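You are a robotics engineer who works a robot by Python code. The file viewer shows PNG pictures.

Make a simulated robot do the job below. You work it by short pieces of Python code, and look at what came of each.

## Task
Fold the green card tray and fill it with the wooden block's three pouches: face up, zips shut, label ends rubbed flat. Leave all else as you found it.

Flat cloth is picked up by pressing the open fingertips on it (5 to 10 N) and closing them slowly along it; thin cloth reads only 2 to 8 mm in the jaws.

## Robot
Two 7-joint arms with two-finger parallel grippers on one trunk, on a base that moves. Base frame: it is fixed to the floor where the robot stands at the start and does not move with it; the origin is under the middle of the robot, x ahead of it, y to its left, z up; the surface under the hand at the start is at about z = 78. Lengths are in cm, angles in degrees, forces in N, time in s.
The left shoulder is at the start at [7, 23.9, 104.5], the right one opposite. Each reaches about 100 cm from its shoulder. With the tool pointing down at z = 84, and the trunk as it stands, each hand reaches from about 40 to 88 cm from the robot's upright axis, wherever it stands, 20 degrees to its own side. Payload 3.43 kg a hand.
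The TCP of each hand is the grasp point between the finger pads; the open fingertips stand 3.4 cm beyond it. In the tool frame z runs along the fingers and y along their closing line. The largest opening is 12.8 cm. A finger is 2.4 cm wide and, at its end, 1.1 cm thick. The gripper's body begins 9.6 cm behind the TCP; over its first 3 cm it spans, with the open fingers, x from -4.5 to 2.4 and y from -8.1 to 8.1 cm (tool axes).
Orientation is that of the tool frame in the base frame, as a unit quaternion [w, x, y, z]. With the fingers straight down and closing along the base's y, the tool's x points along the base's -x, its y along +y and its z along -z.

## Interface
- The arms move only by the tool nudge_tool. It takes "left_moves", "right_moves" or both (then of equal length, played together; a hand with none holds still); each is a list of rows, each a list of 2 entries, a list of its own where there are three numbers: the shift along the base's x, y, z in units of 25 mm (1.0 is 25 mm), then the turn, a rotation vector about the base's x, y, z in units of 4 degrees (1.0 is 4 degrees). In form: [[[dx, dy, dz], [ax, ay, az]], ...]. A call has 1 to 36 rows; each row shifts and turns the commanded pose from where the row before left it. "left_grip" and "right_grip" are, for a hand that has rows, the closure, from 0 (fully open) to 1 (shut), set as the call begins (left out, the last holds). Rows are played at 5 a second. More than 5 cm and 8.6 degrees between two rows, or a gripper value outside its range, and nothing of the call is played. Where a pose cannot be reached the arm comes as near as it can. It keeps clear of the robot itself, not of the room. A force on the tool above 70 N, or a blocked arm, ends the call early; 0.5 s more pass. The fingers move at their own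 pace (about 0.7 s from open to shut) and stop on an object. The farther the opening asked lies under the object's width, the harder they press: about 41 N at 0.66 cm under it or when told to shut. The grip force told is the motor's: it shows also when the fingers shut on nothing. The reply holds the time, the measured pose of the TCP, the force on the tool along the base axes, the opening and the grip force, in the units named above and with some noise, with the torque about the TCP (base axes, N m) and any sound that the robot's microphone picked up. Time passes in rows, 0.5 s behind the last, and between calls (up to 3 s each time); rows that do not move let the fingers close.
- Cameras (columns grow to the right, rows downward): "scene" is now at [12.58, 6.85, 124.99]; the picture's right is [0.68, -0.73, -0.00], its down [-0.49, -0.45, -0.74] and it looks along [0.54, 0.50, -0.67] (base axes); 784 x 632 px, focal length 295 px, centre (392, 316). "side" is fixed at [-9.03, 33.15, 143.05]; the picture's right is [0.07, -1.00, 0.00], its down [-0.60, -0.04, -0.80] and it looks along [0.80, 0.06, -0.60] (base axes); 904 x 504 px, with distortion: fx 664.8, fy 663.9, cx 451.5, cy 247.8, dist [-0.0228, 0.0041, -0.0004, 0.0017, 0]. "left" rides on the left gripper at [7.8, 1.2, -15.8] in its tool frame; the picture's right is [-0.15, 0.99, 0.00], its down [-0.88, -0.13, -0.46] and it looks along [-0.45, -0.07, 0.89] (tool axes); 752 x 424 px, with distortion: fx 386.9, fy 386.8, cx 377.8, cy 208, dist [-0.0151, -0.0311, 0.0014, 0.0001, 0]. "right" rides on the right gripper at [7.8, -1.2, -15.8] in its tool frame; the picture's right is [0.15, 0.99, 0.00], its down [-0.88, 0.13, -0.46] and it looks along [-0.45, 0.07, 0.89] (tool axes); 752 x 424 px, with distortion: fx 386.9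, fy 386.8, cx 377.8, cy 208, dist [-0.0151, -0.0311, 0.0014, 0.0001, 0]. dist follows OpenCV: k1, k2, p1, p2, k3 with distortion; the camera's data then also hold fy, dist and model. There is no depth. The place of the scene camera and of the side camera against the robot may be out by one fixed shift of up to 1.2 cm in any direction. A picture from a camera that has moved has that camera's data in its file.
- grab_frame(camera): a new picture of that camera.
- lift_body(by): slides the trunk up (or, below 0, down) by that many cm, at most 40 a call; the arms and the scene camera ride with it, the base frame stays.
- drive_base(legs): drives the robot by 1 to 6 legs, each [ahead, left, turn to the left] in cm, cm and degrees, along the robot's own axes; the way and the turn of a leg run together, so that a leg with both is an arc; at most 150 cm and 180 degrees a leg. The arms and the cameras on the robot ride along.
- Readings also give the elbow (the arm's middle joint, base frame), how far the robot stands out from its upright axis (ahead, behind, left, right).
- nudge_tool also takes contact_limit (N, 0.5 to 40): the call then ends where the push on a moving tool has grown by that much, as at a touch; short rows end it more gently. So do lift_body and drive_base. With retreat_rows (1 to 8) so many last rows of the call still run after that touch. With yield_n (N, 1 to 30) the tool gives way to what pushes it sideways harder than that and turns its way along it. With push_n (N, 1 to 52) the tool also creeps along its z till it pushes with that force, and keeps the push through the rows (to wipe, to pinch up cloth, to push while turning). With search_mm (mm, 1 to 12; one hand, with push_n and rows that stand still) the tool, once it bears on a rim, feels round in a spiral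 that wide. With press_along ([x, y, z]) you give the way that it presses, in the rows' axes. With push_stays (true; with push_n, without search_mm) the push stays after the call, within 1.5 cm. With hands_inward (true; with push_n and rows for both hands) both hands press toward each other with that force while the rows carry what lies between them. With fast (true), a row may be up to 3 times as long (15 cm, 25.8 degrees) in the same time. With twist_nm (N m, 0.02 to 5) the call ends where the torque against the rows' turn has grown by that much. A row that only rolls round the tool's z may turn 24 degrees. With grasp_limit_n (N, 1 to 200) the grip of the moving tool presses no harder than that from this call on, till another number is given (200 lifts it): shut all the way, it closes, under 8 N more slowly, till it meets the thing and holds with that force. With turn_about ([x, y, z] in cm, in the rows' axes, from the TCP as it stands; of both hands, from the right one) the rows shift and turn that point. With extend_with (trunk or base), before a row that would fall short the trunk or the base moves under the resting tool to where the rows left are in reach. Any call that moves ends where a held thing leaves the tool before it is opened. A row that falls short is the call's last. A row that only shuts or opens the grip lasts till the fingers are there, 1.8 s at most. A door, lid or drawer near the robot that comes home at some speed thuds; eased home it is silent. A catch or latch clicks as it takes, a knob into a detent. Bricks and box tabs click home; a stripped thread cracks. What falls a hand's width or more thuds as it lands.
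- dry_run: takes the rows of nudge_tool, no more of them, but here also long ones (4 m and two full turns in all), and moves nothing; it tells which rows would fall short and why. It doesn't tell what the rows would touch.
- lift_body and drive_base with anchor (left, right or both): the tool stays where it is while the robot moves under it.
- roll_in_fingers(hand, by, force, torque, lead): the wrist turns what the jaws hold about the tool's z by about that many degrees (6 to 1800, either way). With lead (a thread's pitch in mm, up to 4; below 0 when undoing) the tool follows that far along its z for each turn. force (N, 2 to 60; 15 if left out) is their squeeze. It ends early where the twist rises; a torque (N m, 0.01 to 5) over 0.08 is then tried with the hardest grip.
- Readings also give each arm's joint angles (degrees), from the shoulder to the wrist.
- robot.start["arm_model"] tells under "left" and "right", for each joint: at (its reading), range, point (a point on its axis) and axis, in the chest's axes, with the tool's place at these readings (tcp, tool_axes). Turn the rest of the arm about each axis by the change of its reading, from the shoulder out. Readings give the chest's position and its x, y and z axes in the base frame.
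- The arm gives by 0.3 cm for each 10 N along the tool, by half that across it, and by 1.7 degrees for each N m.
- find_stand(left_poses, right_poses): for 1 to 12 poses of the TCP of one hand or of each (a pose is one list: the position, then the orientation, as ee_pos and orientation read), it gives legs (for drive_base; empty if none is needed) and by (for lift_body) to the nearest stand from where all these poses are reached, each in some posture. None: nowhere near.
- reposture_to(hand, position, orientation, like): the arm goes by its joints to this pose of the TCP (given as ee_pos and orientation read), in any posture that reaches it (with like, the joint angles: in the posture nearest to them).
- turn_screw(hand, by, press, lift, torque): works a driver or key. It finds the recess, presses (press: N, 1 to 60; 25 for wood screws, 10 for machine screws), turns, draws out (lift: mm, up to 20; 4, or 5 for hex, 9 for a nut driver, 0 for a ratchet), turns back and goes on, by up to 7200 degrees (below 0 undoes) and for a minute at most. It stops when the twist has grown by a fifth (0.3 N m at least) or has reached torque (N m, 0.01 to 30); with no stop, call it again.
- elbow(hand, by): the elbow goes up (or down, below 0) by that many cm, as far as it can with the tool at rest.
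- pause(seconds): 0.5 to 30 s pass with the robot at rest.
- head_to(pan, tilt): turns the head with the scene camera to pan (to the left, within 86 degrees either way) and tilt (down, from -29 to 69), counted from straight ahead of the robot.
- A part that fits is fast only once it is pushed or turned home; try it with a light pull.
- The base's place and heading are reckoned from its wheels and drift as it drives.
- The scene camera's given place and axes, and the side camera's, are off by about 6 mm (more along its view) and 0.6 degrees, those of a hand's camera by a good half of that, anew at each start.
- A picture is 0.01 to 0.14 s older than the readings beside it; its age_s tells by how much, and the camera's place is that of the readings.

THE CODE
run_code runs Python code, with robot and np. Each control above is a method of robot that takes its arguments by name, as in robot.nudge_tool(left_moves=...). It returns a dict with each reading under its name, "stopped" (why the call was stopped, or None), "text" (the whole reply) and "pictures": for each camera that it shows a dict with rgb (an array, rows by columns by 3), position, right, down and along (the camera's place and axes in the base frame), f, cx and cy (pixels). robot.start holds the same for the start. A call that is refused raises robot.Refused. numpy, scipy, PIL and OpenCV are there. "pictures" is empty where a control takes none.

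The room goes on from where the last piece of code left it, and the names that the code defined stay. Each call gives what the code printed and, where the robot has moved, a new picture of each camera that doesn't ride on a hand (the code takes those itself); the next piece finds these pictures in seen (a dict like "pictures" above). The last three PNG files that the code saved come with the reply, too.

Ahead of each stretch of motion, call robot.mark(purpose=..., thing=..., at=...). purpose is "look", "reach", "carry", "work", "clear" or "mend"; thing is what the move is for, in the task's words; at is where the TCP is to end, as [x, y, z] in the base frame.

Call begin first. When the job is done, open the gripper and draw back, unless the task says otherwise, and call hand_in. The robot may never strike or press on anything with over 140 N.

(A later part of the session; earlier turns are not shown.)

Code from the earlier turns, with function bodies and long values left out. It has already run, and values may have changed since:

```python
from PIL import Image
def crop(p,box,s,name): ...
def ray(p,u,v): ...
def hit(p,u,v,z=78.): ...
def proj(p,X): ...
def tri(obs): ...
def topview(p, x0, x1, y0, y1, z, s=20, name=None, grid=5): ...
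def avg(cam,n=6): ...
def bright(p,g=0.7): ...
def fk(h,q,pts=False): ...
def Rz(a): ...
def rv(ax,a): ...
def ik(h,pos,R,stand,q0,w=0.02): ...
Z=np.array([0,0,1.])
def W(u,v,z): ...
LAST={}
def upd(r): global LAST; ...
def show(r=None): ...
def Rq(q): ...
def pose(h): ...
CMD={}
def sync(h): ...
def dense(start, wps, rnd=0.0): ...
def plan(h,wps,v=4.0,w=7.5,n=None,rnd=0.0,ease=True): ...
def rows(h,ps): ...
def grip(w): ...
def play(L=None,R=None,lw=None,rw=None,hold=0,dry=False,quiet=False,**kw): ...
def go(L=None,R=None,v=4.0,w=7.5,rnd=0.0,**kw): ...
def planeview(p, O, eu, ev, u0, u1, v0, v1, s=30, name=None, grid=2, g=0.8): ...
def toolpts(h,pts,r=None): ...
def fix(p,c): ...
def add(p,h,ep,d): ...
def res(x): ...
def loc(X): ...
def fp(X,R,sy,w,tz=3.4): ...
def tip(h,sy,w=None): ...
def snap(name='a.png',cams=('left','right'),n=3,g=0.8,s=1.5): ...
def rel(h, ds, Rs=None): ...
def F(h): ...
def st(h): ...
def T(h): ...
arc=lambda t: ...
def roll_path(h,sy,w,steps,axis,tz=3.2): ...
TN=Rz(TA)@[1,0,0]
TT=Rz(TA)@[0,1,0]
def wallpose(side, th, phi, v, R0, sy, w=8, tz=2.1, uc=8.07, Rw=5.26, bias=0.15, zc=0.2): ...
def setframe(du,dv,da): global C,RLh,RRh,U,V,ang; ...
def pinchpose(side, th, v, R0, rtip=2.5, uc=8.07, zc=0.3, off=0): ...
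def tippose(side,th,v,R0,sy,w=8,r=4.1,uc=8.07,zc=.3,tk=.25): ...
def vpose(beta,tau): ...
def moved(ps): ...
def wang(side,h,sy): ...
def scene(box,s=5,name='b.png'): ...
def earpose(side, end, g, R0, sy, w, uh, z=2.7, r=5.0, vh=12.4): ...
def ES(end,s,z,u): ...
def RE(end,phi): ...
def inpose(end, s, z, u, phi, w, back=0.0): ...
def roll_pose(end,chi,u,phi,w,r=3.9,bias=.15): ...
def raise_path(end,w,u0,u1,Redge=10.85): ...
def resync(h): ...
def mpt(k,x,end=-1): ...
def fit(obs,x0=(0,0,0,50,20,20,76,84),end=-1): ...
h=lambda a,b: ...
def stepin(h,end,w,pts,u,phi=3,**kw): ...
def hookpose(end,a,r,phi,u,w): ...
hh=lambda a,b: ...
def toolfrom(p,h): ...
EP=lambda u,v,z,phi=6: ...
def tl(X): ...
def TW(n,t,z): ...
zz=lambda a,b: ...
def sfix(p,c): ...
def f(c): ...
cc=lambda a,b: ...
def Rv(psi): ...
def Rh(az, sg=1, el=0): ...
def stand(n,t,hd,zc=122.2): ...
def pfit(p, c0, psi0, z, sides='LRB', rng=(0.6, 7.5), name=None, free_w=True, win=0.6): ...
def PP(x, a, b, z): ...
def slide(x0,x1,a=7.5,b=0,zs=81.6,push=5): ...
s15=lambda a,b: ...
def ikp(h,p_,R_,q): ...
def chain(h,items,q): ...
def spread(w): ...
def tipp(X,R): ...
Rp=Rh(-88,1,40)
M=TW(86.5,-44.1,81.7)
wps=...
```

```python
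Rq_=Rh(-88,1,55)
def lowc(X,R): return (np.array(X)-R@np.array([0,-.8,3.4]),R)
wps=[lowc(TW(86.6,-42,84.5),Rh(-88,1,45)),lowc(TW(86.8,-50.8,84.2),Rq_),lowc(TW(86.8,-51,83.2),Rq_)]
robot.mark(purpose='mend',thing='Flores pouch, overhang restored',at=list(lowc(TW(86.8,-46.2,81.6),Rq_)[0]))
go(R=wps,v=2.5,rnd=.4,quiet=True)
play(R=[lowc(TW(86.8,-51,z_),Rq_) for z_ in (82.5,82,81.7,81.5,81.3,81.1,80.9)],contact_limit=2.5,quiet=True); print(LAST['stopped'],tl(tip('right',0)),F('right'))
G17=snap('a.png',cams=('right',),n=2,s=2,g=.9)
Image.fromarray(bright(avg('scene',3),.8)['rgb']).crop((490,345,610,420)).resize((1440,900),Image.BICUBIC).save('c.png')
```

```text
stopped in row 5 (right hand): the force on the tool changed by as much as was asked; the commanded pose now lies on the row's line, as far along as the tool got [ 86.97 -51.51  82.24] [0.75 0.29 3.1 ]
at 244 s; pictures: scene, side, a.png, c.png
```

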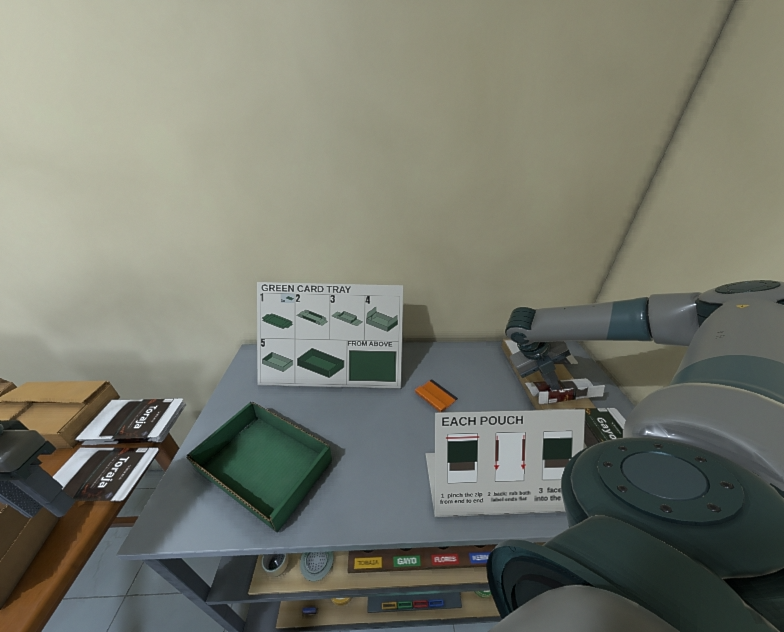

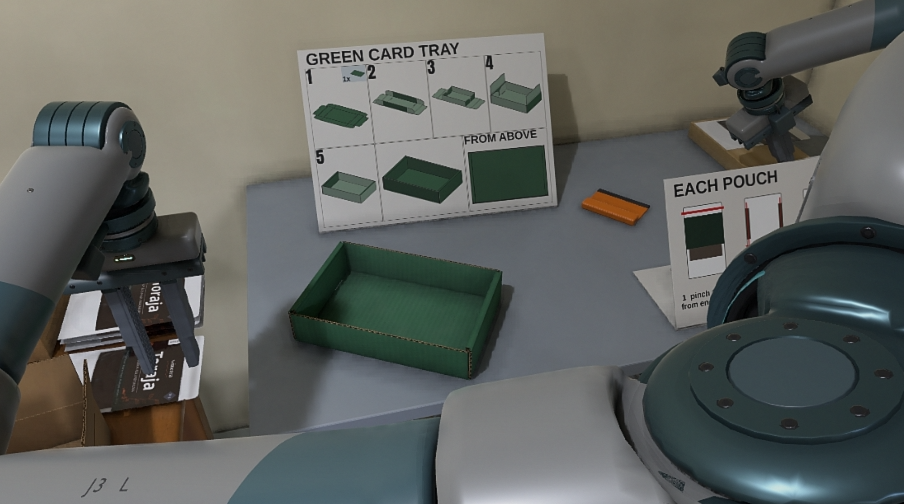

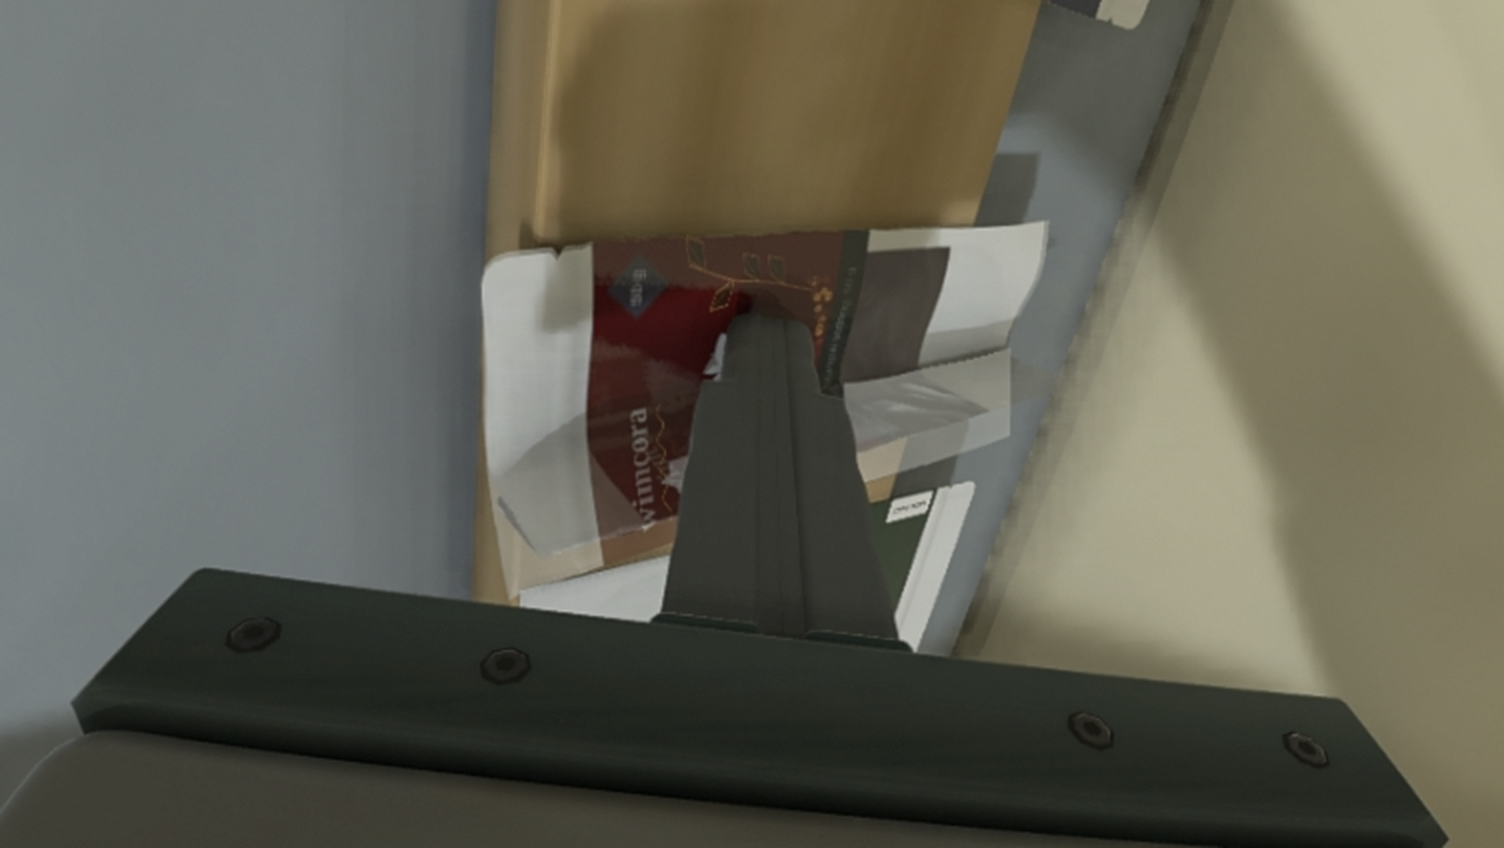

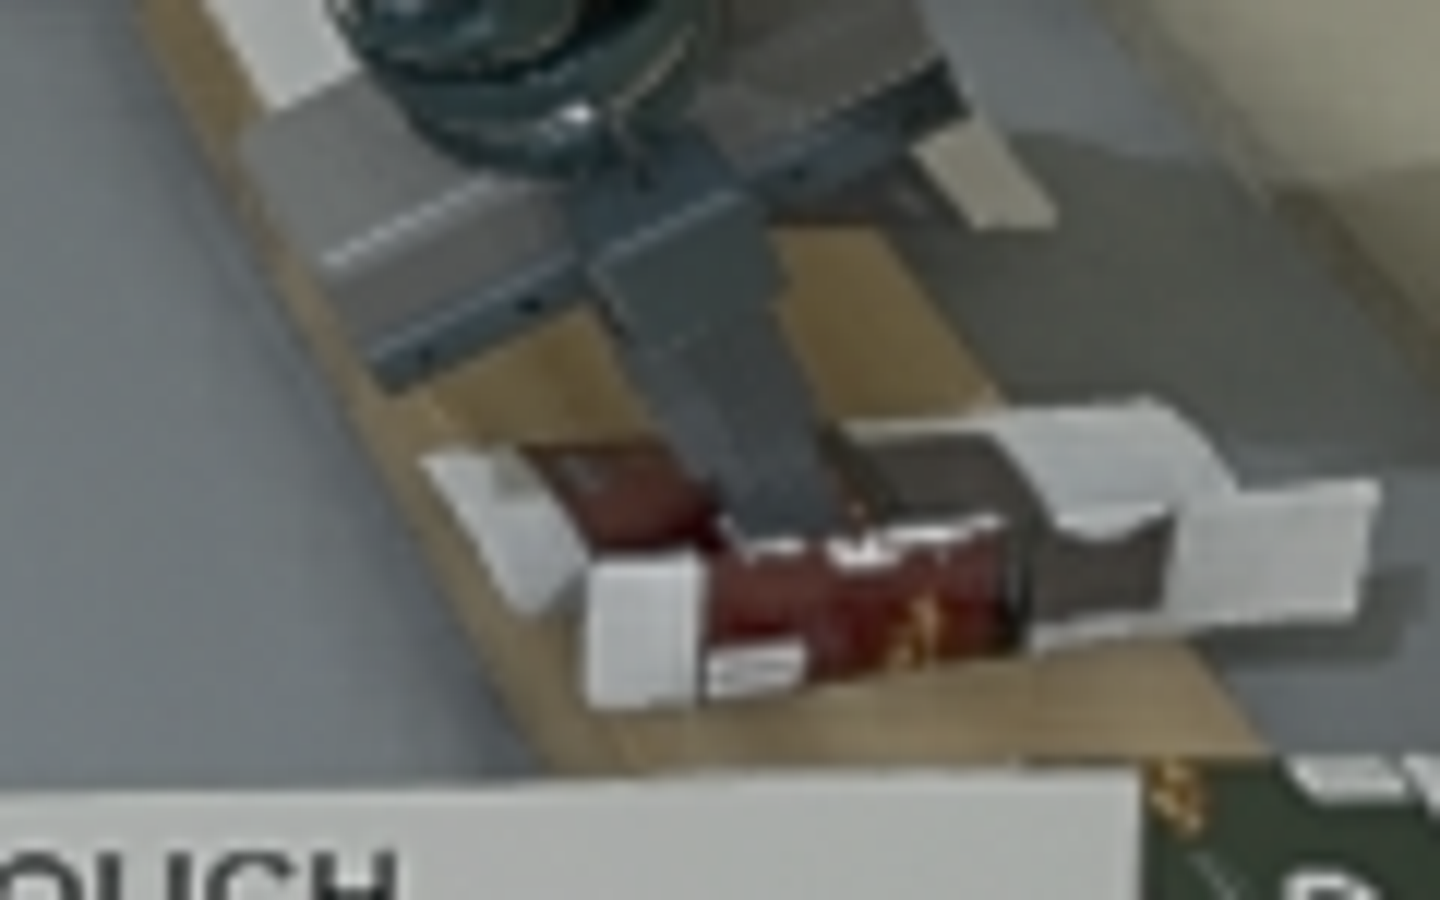

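```python
G18=snap('a.png',cams=('right',),n=2,s=2,g=.9)
Image.fromarray(bright(avg('scene',3),.8)['rgb']).crop((490,345,610,420)).resize((1440,900),Image.BICUBIC).save('c.png')
```

```text
at 244 s; pictures: a.png, c.png
```

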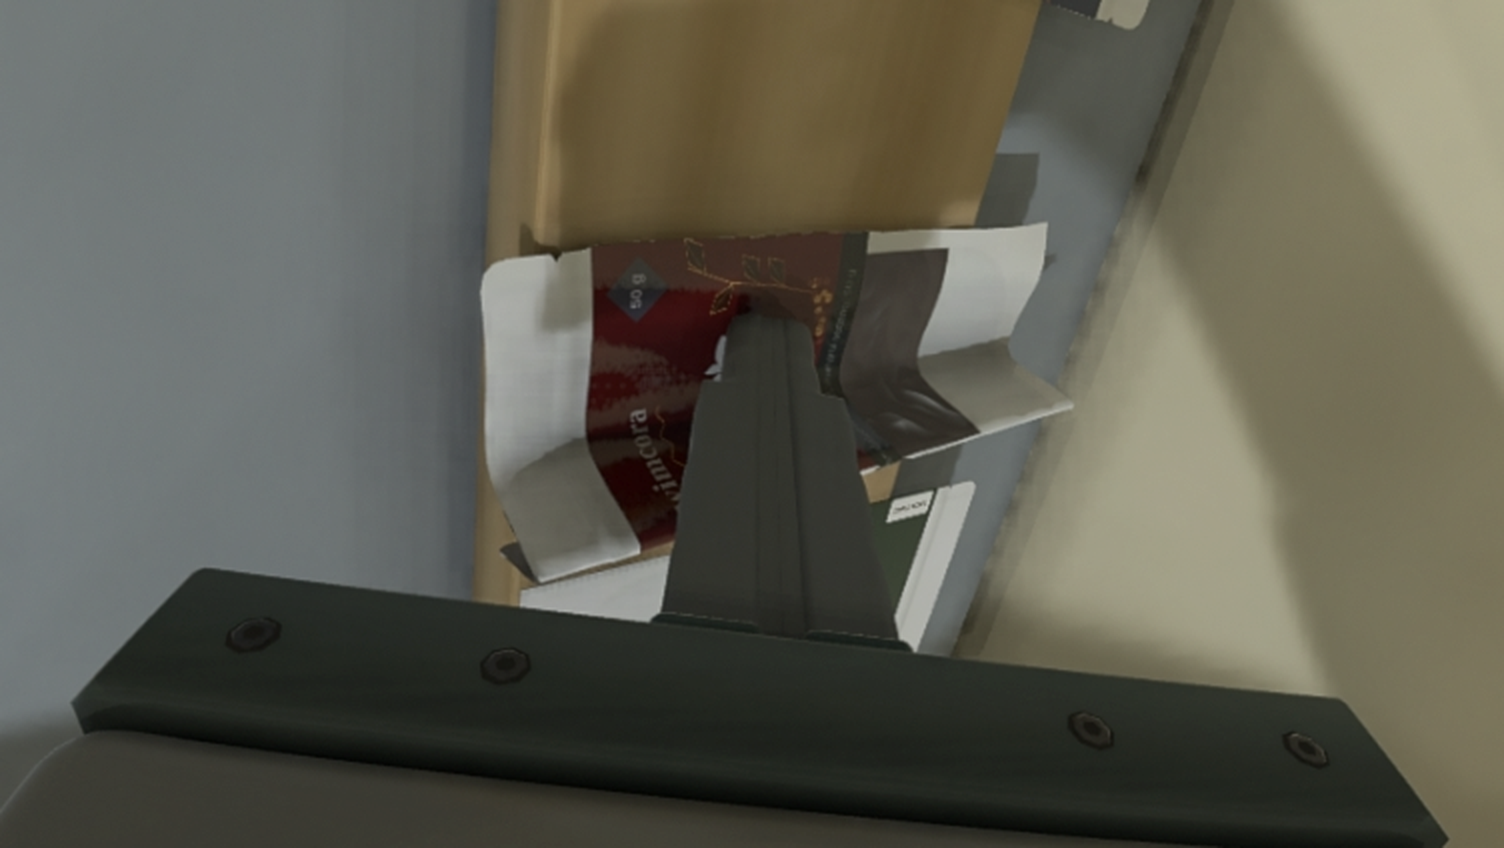

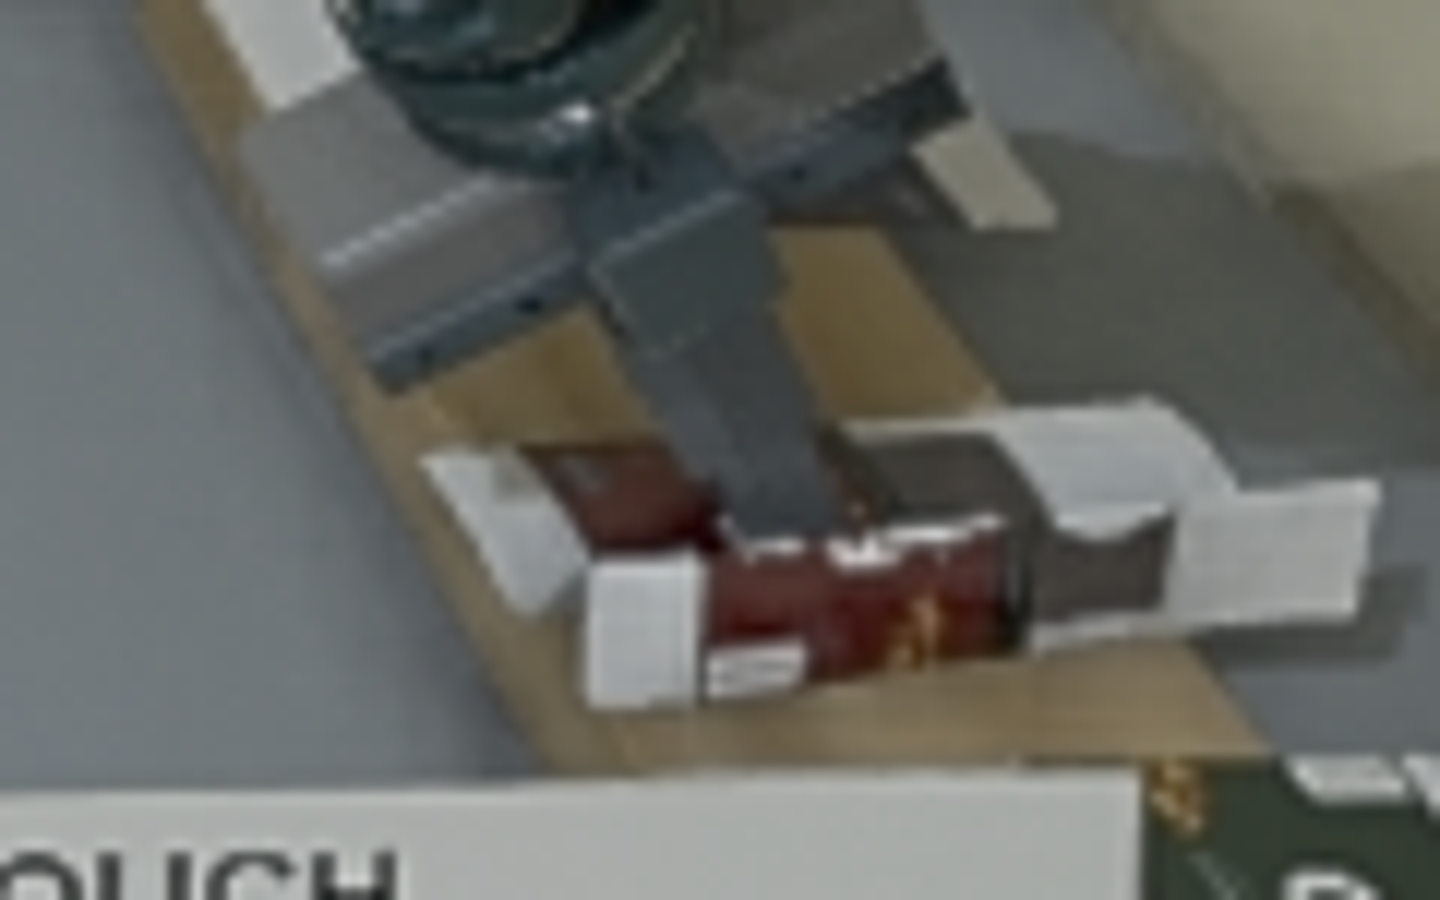

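```python
p0,R0=CMD['right']
go(R=[(p0+TT*4.8+TN*3.8,R0)],v=1.2,push_n=3,quiet=True); print(LAST['stopped'],tl(tip('right',0)),F('right'))
p_,R_=pose('right'); CMD['right']=(p_+R_[:,2]*.15,R0)
go(R=[(p_+Z*2,R0),(p_+Z*5+TT*2-TN*3,R0)],v=2,quiet=True)
G19=snap('a.png',cams=('right',),n=2,s=2,g=.9)
Image.fromarray(bright(avg('scene',3),.8)['rgb']).crop((490,345,610,420)).resize((1440,900),Image.BICUBIC).save('c.png')
```

```text
None [ 90.64 -47.43  82.19] [-0.6  -5.92 20.2 ]
at 248 s; pictures: scene, side, a.png, c.png
```

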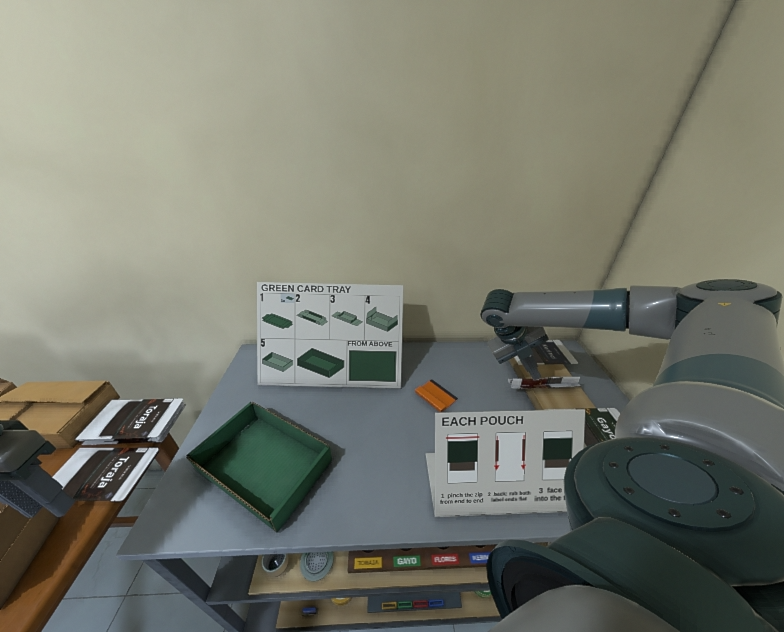

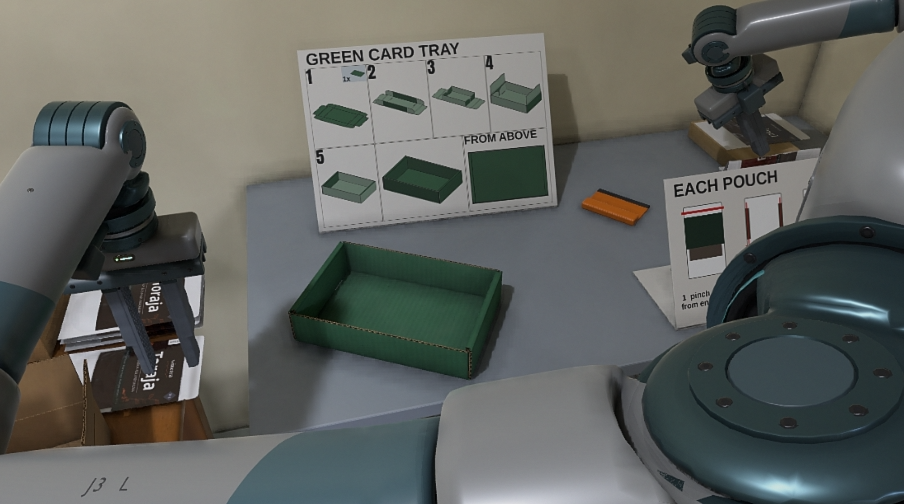

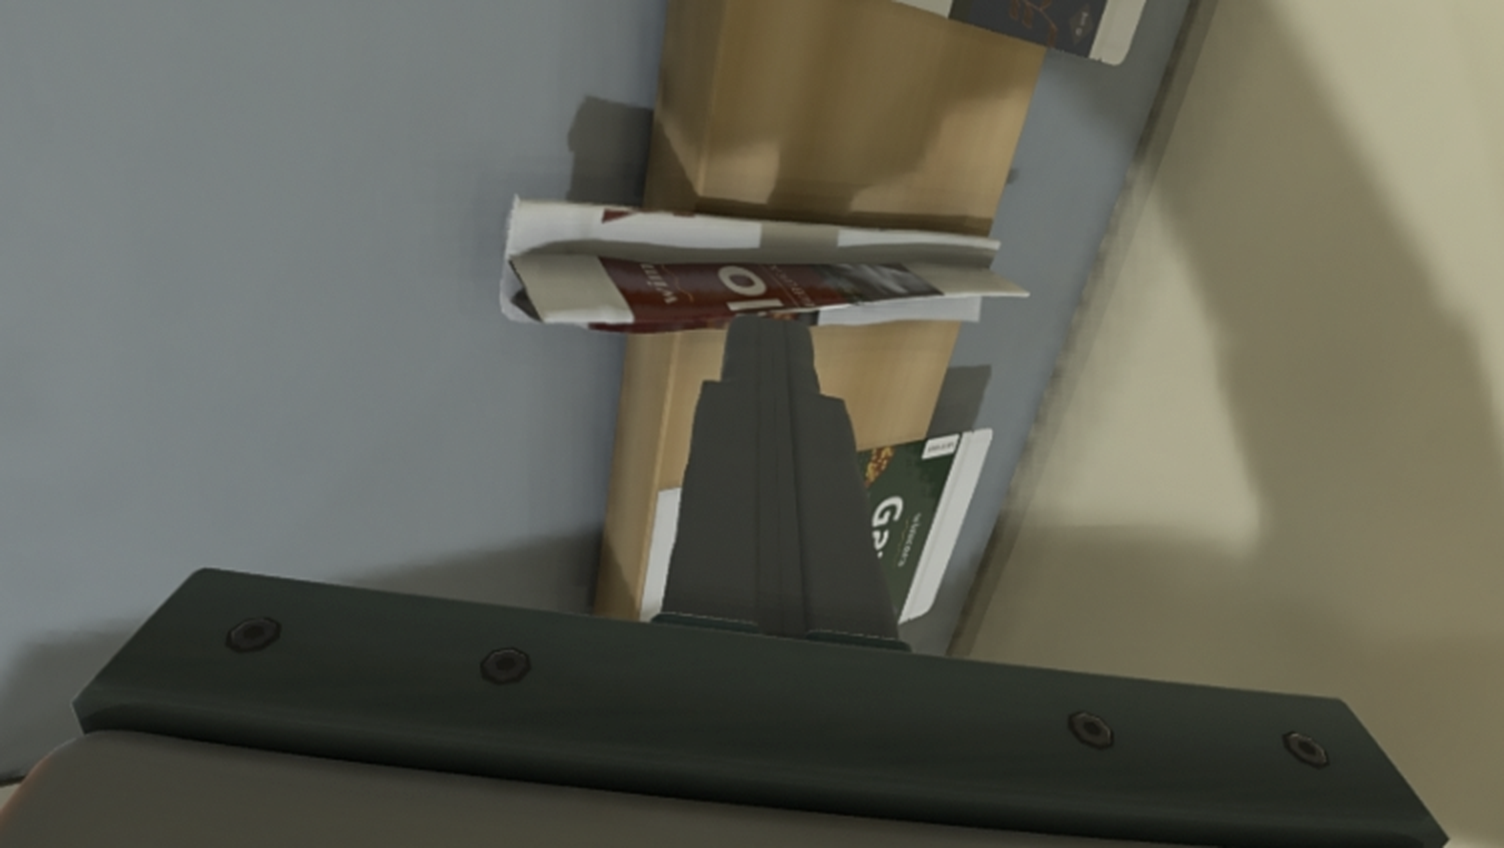

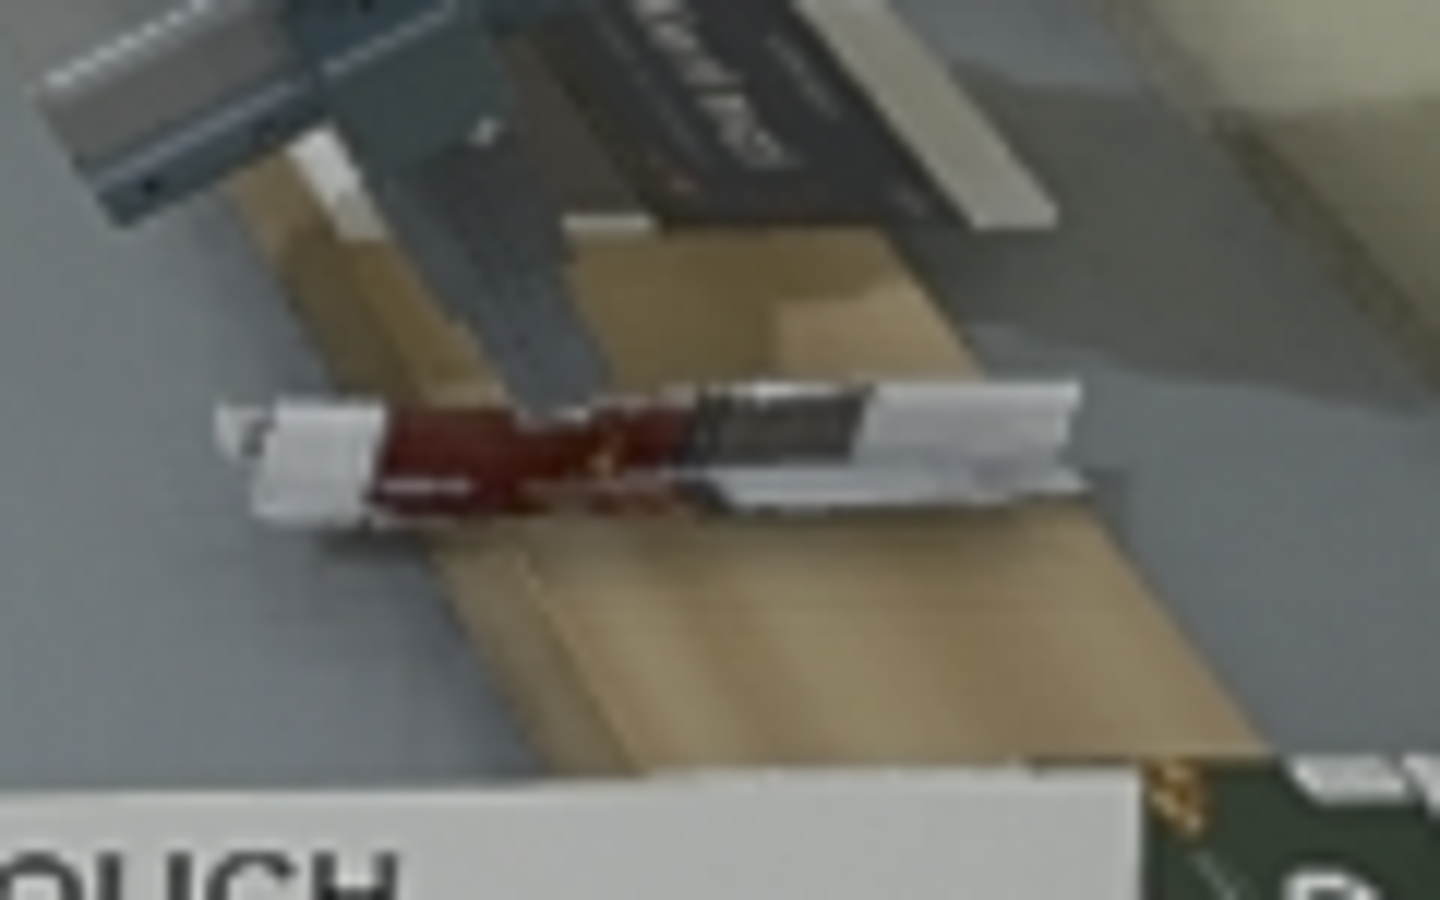

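```python
Rp=Rh(-86,1,24)
wps=[tipp(TW(87.5,-38,87),Rh(-86,1,42)),tipp(TW(87,-35,84),Rp)]
go(R=wps,v=2.5,w=6,rnd=.5,dry=True)
for el_ in (24,20):
    q,e,mg,el,wr=ikp('right',*tipp(TW(87,-35,84),Rh(-86,1,el_)),np.array(LAST['right_joint angles'])); print(q.round(),e,mg,el,wr)
print(LAST['right_joint angles'],tl(LAST['right_elbow']))
a19=G19['right']
for nm,uv,zs in [('far fold zip end',(515,197),(81.6,82.2)),('valley zip',(512,258),(81.6,82.2)),('ridge zip',(540,320),(84,84.8)),('near strip zip',(503,316),(81.6,)),('far fold foot',(998,243),(81.6,)),('ridge foot',(1028,293),(84,84.8)),('near strip foot',(978,320),(81.6,))]:
    print(nm,[tl(hit(a19,*hh(*uv),z_)) for z_ in zs])
Image.fromarray(bright(a19,.9)['rgb']).crop((235,80,525,180)).resize((1450,500),Image.LANCZOS).save('a.png')
```

```text
every row is in reach
[  89.   56. -134.   97.   68. -110. -101.] 0.011231190254992154 3.5544881060803277 [ 77.93 -33.21 118.83] [ 85.29 -10.39  94.98]
[  87.   53. -135.   95.   69. -112. -100.] 0.012234899064605818 1.8917076298831006 [ 78.36 -31.58 118.08] [85.24 -9.69 93.23]
[64.1, 88.8, -84.9, 105.3, 62.1, -97.4, -127.1] [ 65.1  -52.77 120.97]
far fold zip end [array([ 90.66, -39.73,  81.6 ]), array([ 90.8 , -39.52,  82.2 ])]
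valley zip [array([ 89.02, -39.72,  81.6 ]), array([ 89.21, -39.51,  82.2 ])]
ridge zip [array([ 88.16, -39.66,  84.  ]), array([ 88.48, -39.35,  84.8 ])]
near strip zip [array([ 87.36, -39.53,  81.6 ])]
far fold foot [array([ 89.65, -60.11,  81.6 ])]
ridge foot [array([ 88.32, -59.71,  84.  ]), array([ 88.64, -58.49,  84.8 ])]
near strip foot [array([ 86.21, -60.37,  81.6 ])]
at 248 s; pictures: scene, side, a.png
```

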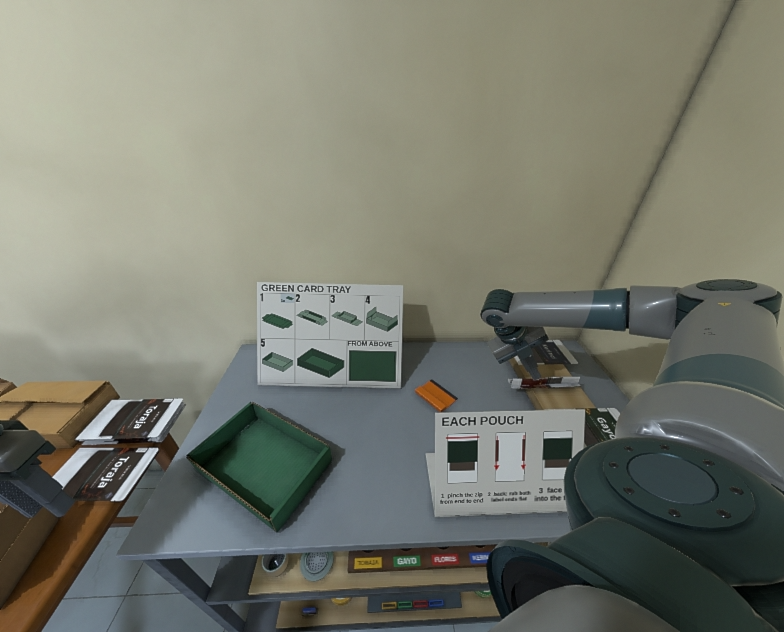

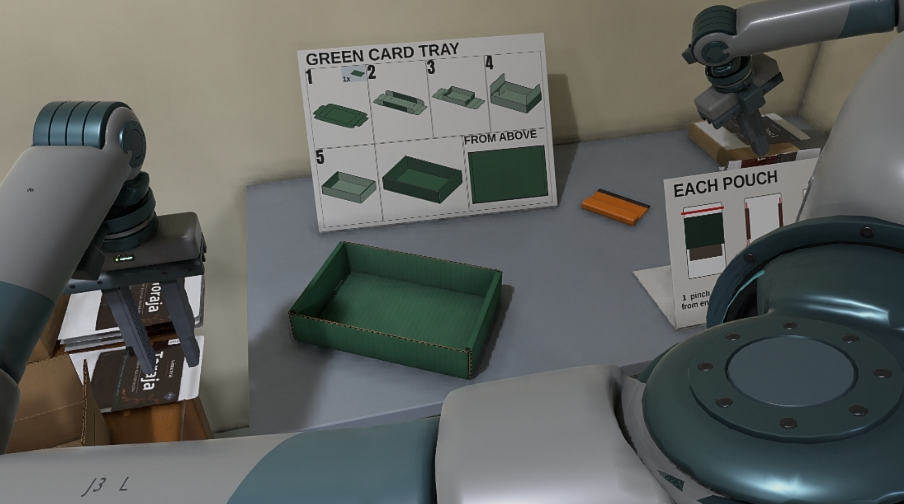

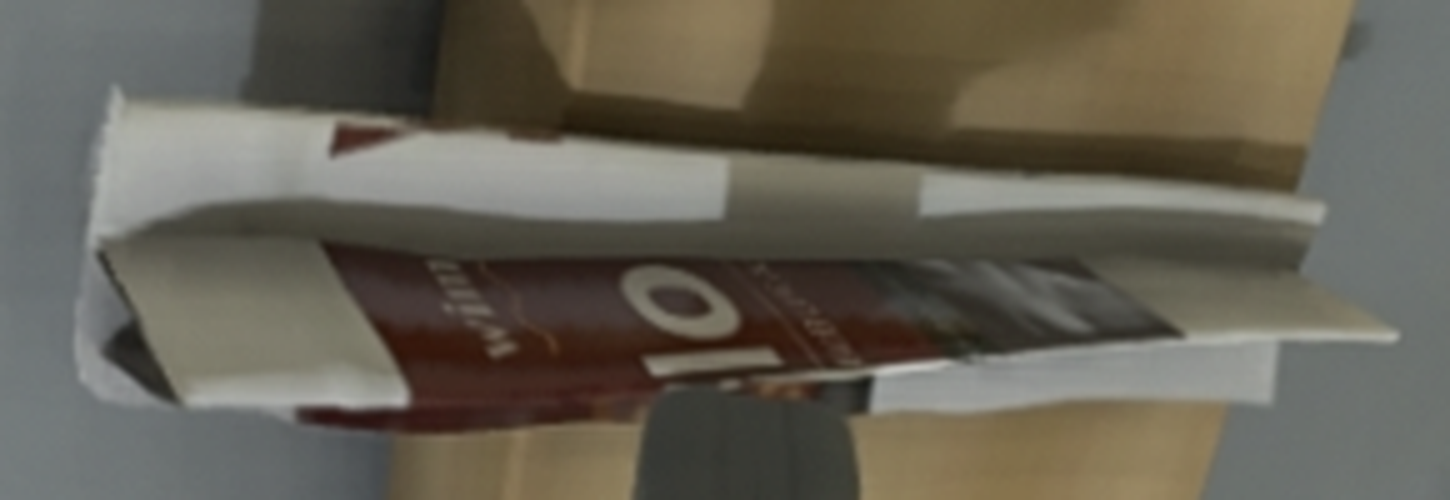

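```python
wps=[tipp(TW(87.8,-38.5,87.5),Rh(-86,1,42)),tipp(TW(88,-35,84),Rp)]
robot.mark(purpose='reach',thing='Flores pouch, zip end',at=list(wps[-1][0]))
go(R=wps,v=2.5,w=6,rnd=.5,quiet=True); print(LAST['stopped'],tl(tip('right',0)),tl(LAST['right_elbow']),LAST['right_joint angles'],F('right'))
play(R=[CMD['right']],rw=5,grasp_limit_n=200,quiet=True)
G20=snap('a.png',cams=('right',),n=6,s=2,g=.9)
Image.fromarray(bright(G20['right'],.8)['rgb']).crop((340,100,480,200)).resize((1400,1000),Image.BICUBIC).save('b.png')
```

```text
None [ 88.08 -34.88  83.52] [ 77.38 -34.88 116.54] [80.4, 58.6, -121.6, 95.7, 62.1, -115.1, -104.0] [-0.36 -0.19 -1.2 ]
at 251 s; pictures: scene, side, a.png, b.png
```

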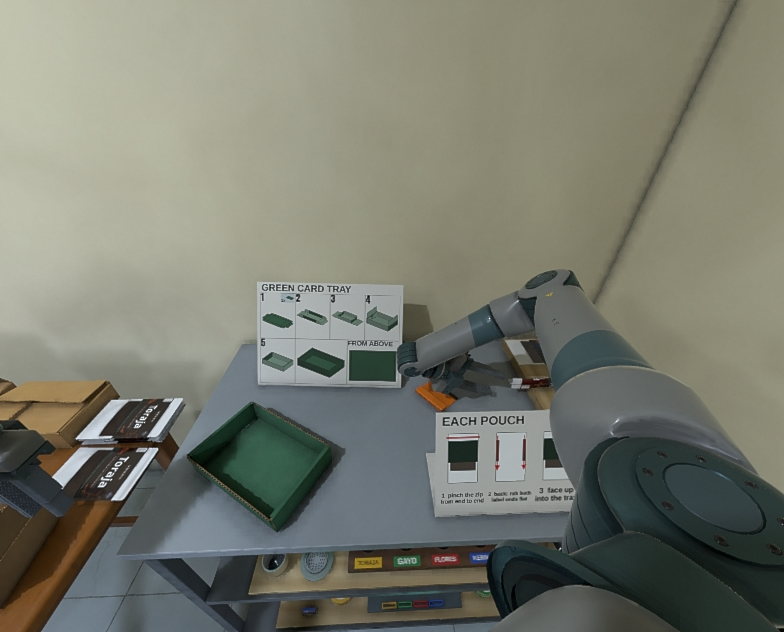

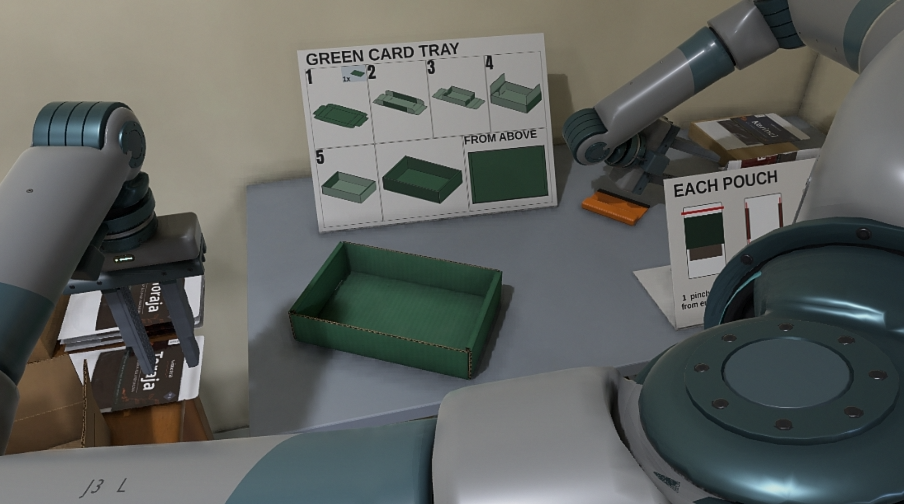

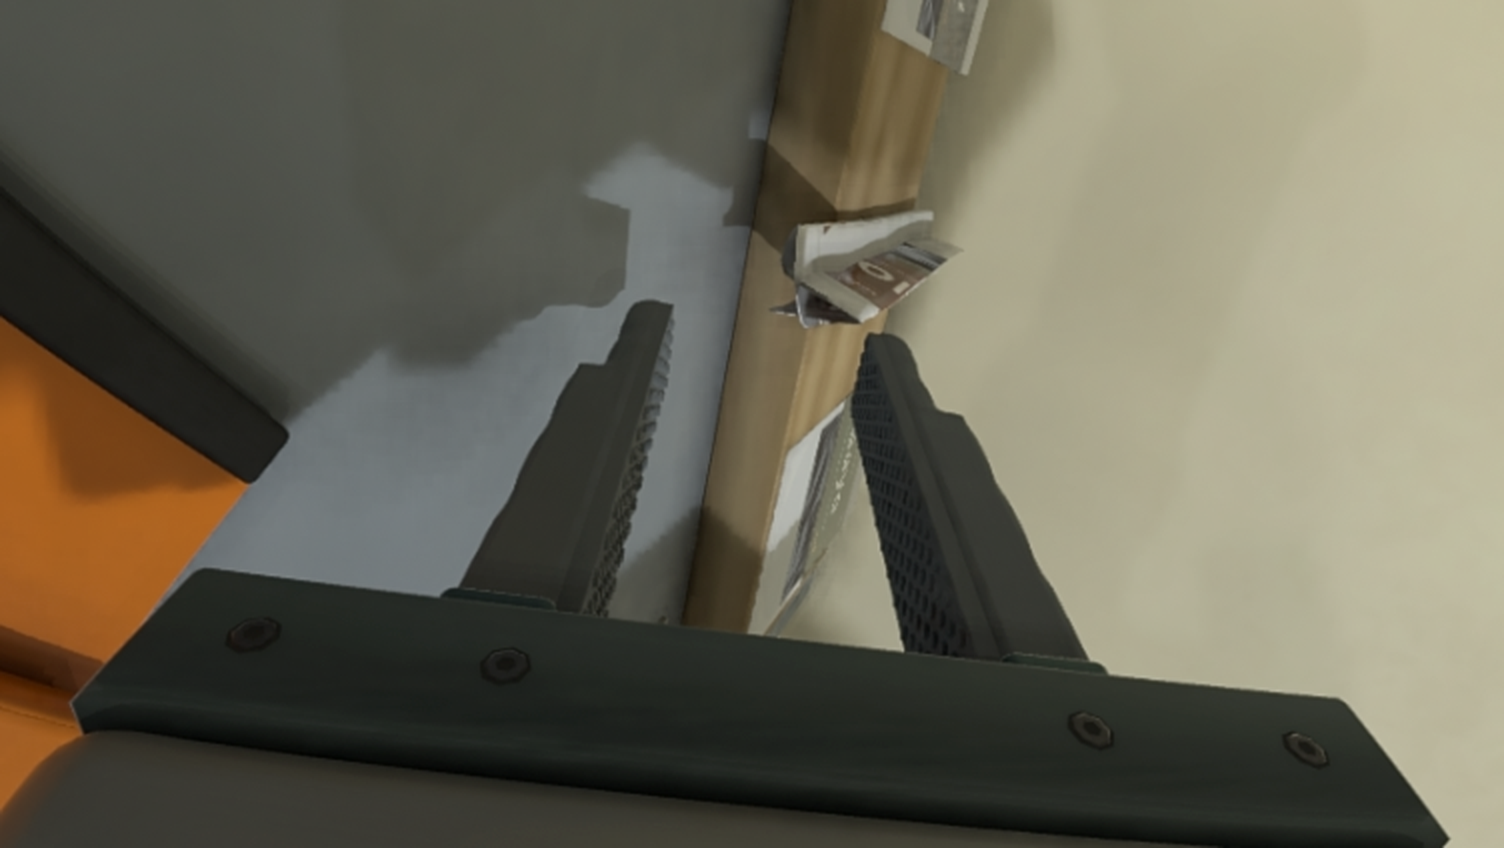

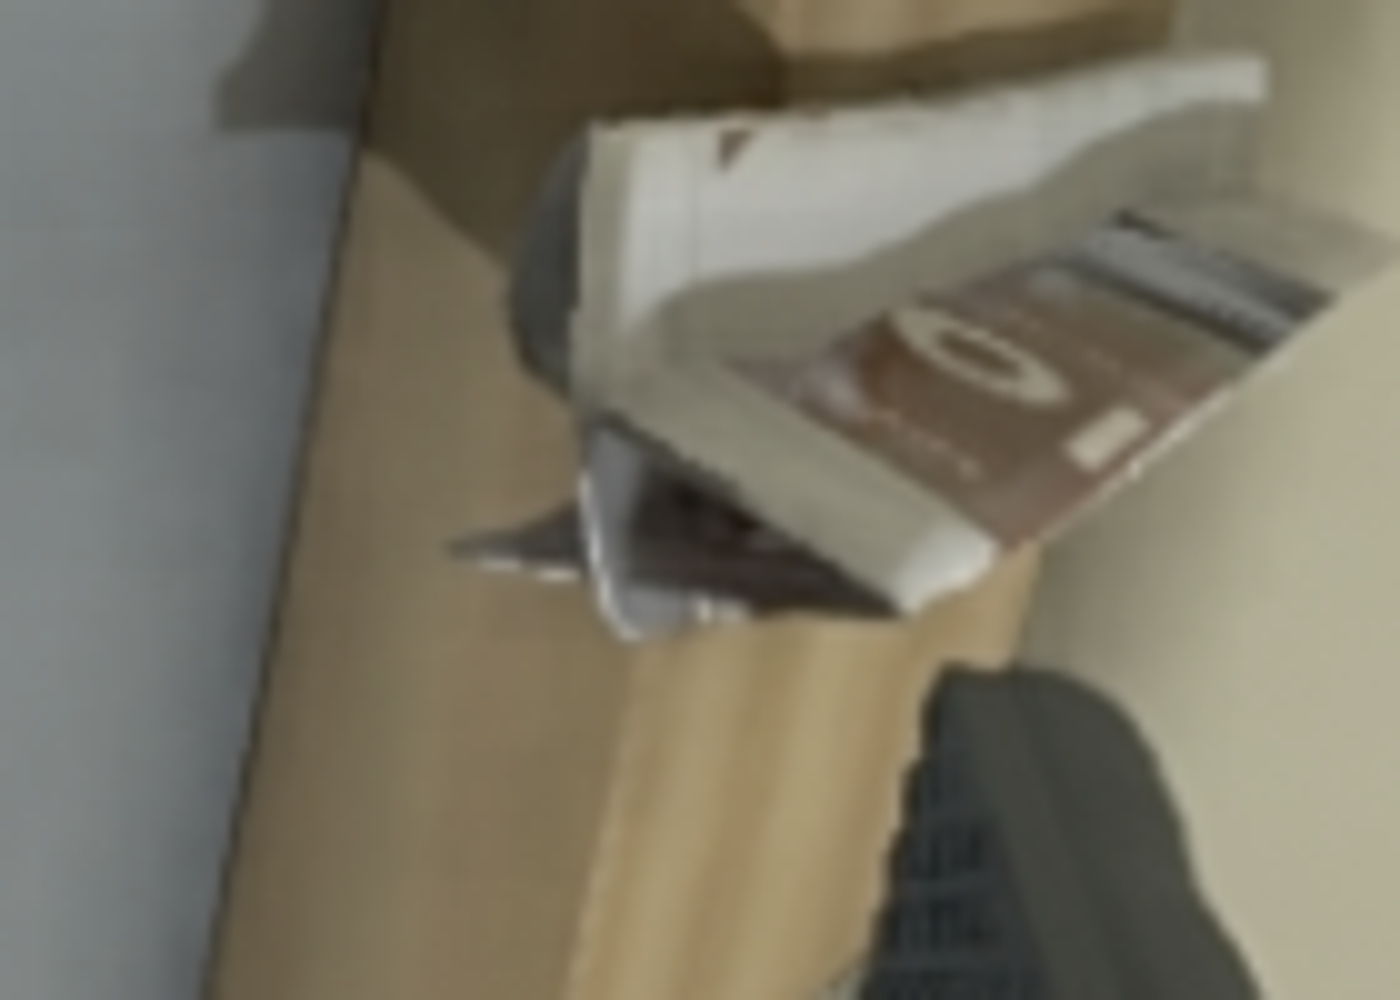

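```python
a20=G20['right']
im=planeview(a20,TW(0,-39.6,0),Z,TN,79,87,85,93,120,'a.png',1,g=.7)
def hitp(p,uv,O,nrm):
    o,d=ray(p,*uv); return o+d*((np.array(O)-o)@nrm)/(d@nrm)
z10=lambda a,b:[340+a/10-.5,100+b/10-.5]
for nm,uv in [('far fold',(592,128)),('valley',(510,310)),('ridge',(905,612)),('flap end',(448,548)),('far edge',(630,638))]: print(nm,tl(hitp(a20,z10(*uv),TW(0,-39.6,0),TT)))
for nm,a_,b_ in [('far fold zip',z10(592,128),hh(515,197)),('ridge zip',z10(905,612),hh(540,320)),('far edge zip',z10(630,638),hh(503,316)),('ridge foot',hh(962,249),hh(1028,293)),('far fold foot',hh(932,212),hh(998,243))]:
    X,e=tri([(a20,*a_),(a19,*b_)]); print(nm,tl(X),e)
```

```text
far fold [ 91.07 -39.6   82.02]
valley [ 89.81 -39.6   81.71]
ridge [ 88.61 -39.6   84.71]
flap end [ 88.17 -39.6   81.59]
far edge [ 87.94 -39.6   82.96]
far fold zip [ 90.92 -39.57  82.06] [0.15, 0.15]
ridge zip [ 88.58 -39.36  84.79] [0.1, 0.1]
far edge zip [ 88.05 -39.01  83.16] [0.07, 0.07]
ridge foot [ 88.67 -58.76  84.61] [0.1, 0.1]
far fold foot [ 90.1  -58.76  82.57] [0.17, 0.17]
at 251 s; pictures: a.png
```

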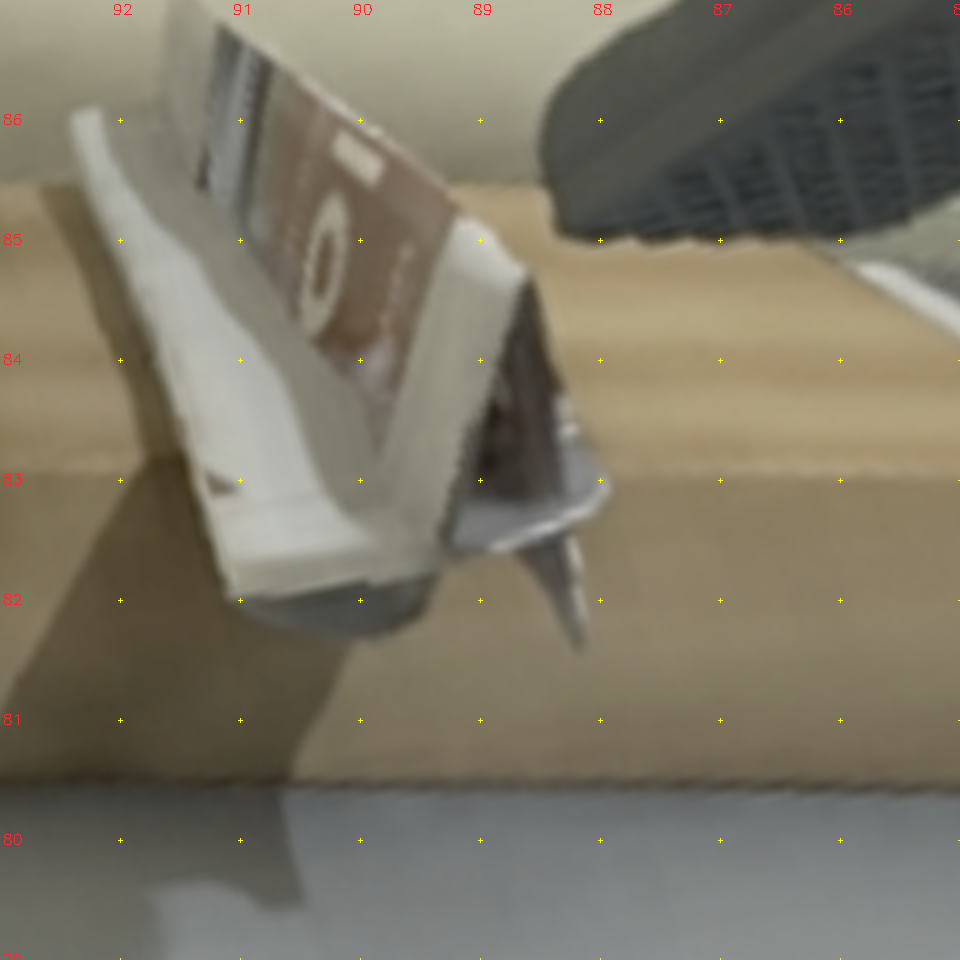

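```python
wps=[tipp(TW(88,-37,88),Rh(-100,1,45)),tipp(TW(88.5,-45,90),Rh(-140,1,78)),tipp(TW(88.7,-48.8,87.5),Rv(90))]
go(R=wps,v=3,w=8,rnd=.7,dry=True)
robot.mark(purpose='mend',thing='Flores pouch, pinched by its ridge',at=list(tipp(TW(88.7,-48.8,83),Rv(90))[0]))
go(R=wps,v=3,w=8,rnd=.7,rw=3.0,quiet=True); print(LAST['stopped'],tl(tip('right',0)),tl(LAST['right_elbow']),LAST['right_joint angles'],F('right'))
G21=snap('a.png',cams=('right',),n=4,s=2,g=.9)
```

```text
every row is in reach
None [ 88.7  -48.58  86.92] [ 56.33 -58.34 120.92] [93.5, 102.8, -105.2, 90.3, 89.1, -77.7, -67.4] [-0.05  0.19  0.5 ]
at 255 s; pictures: scene, side, a.png
```

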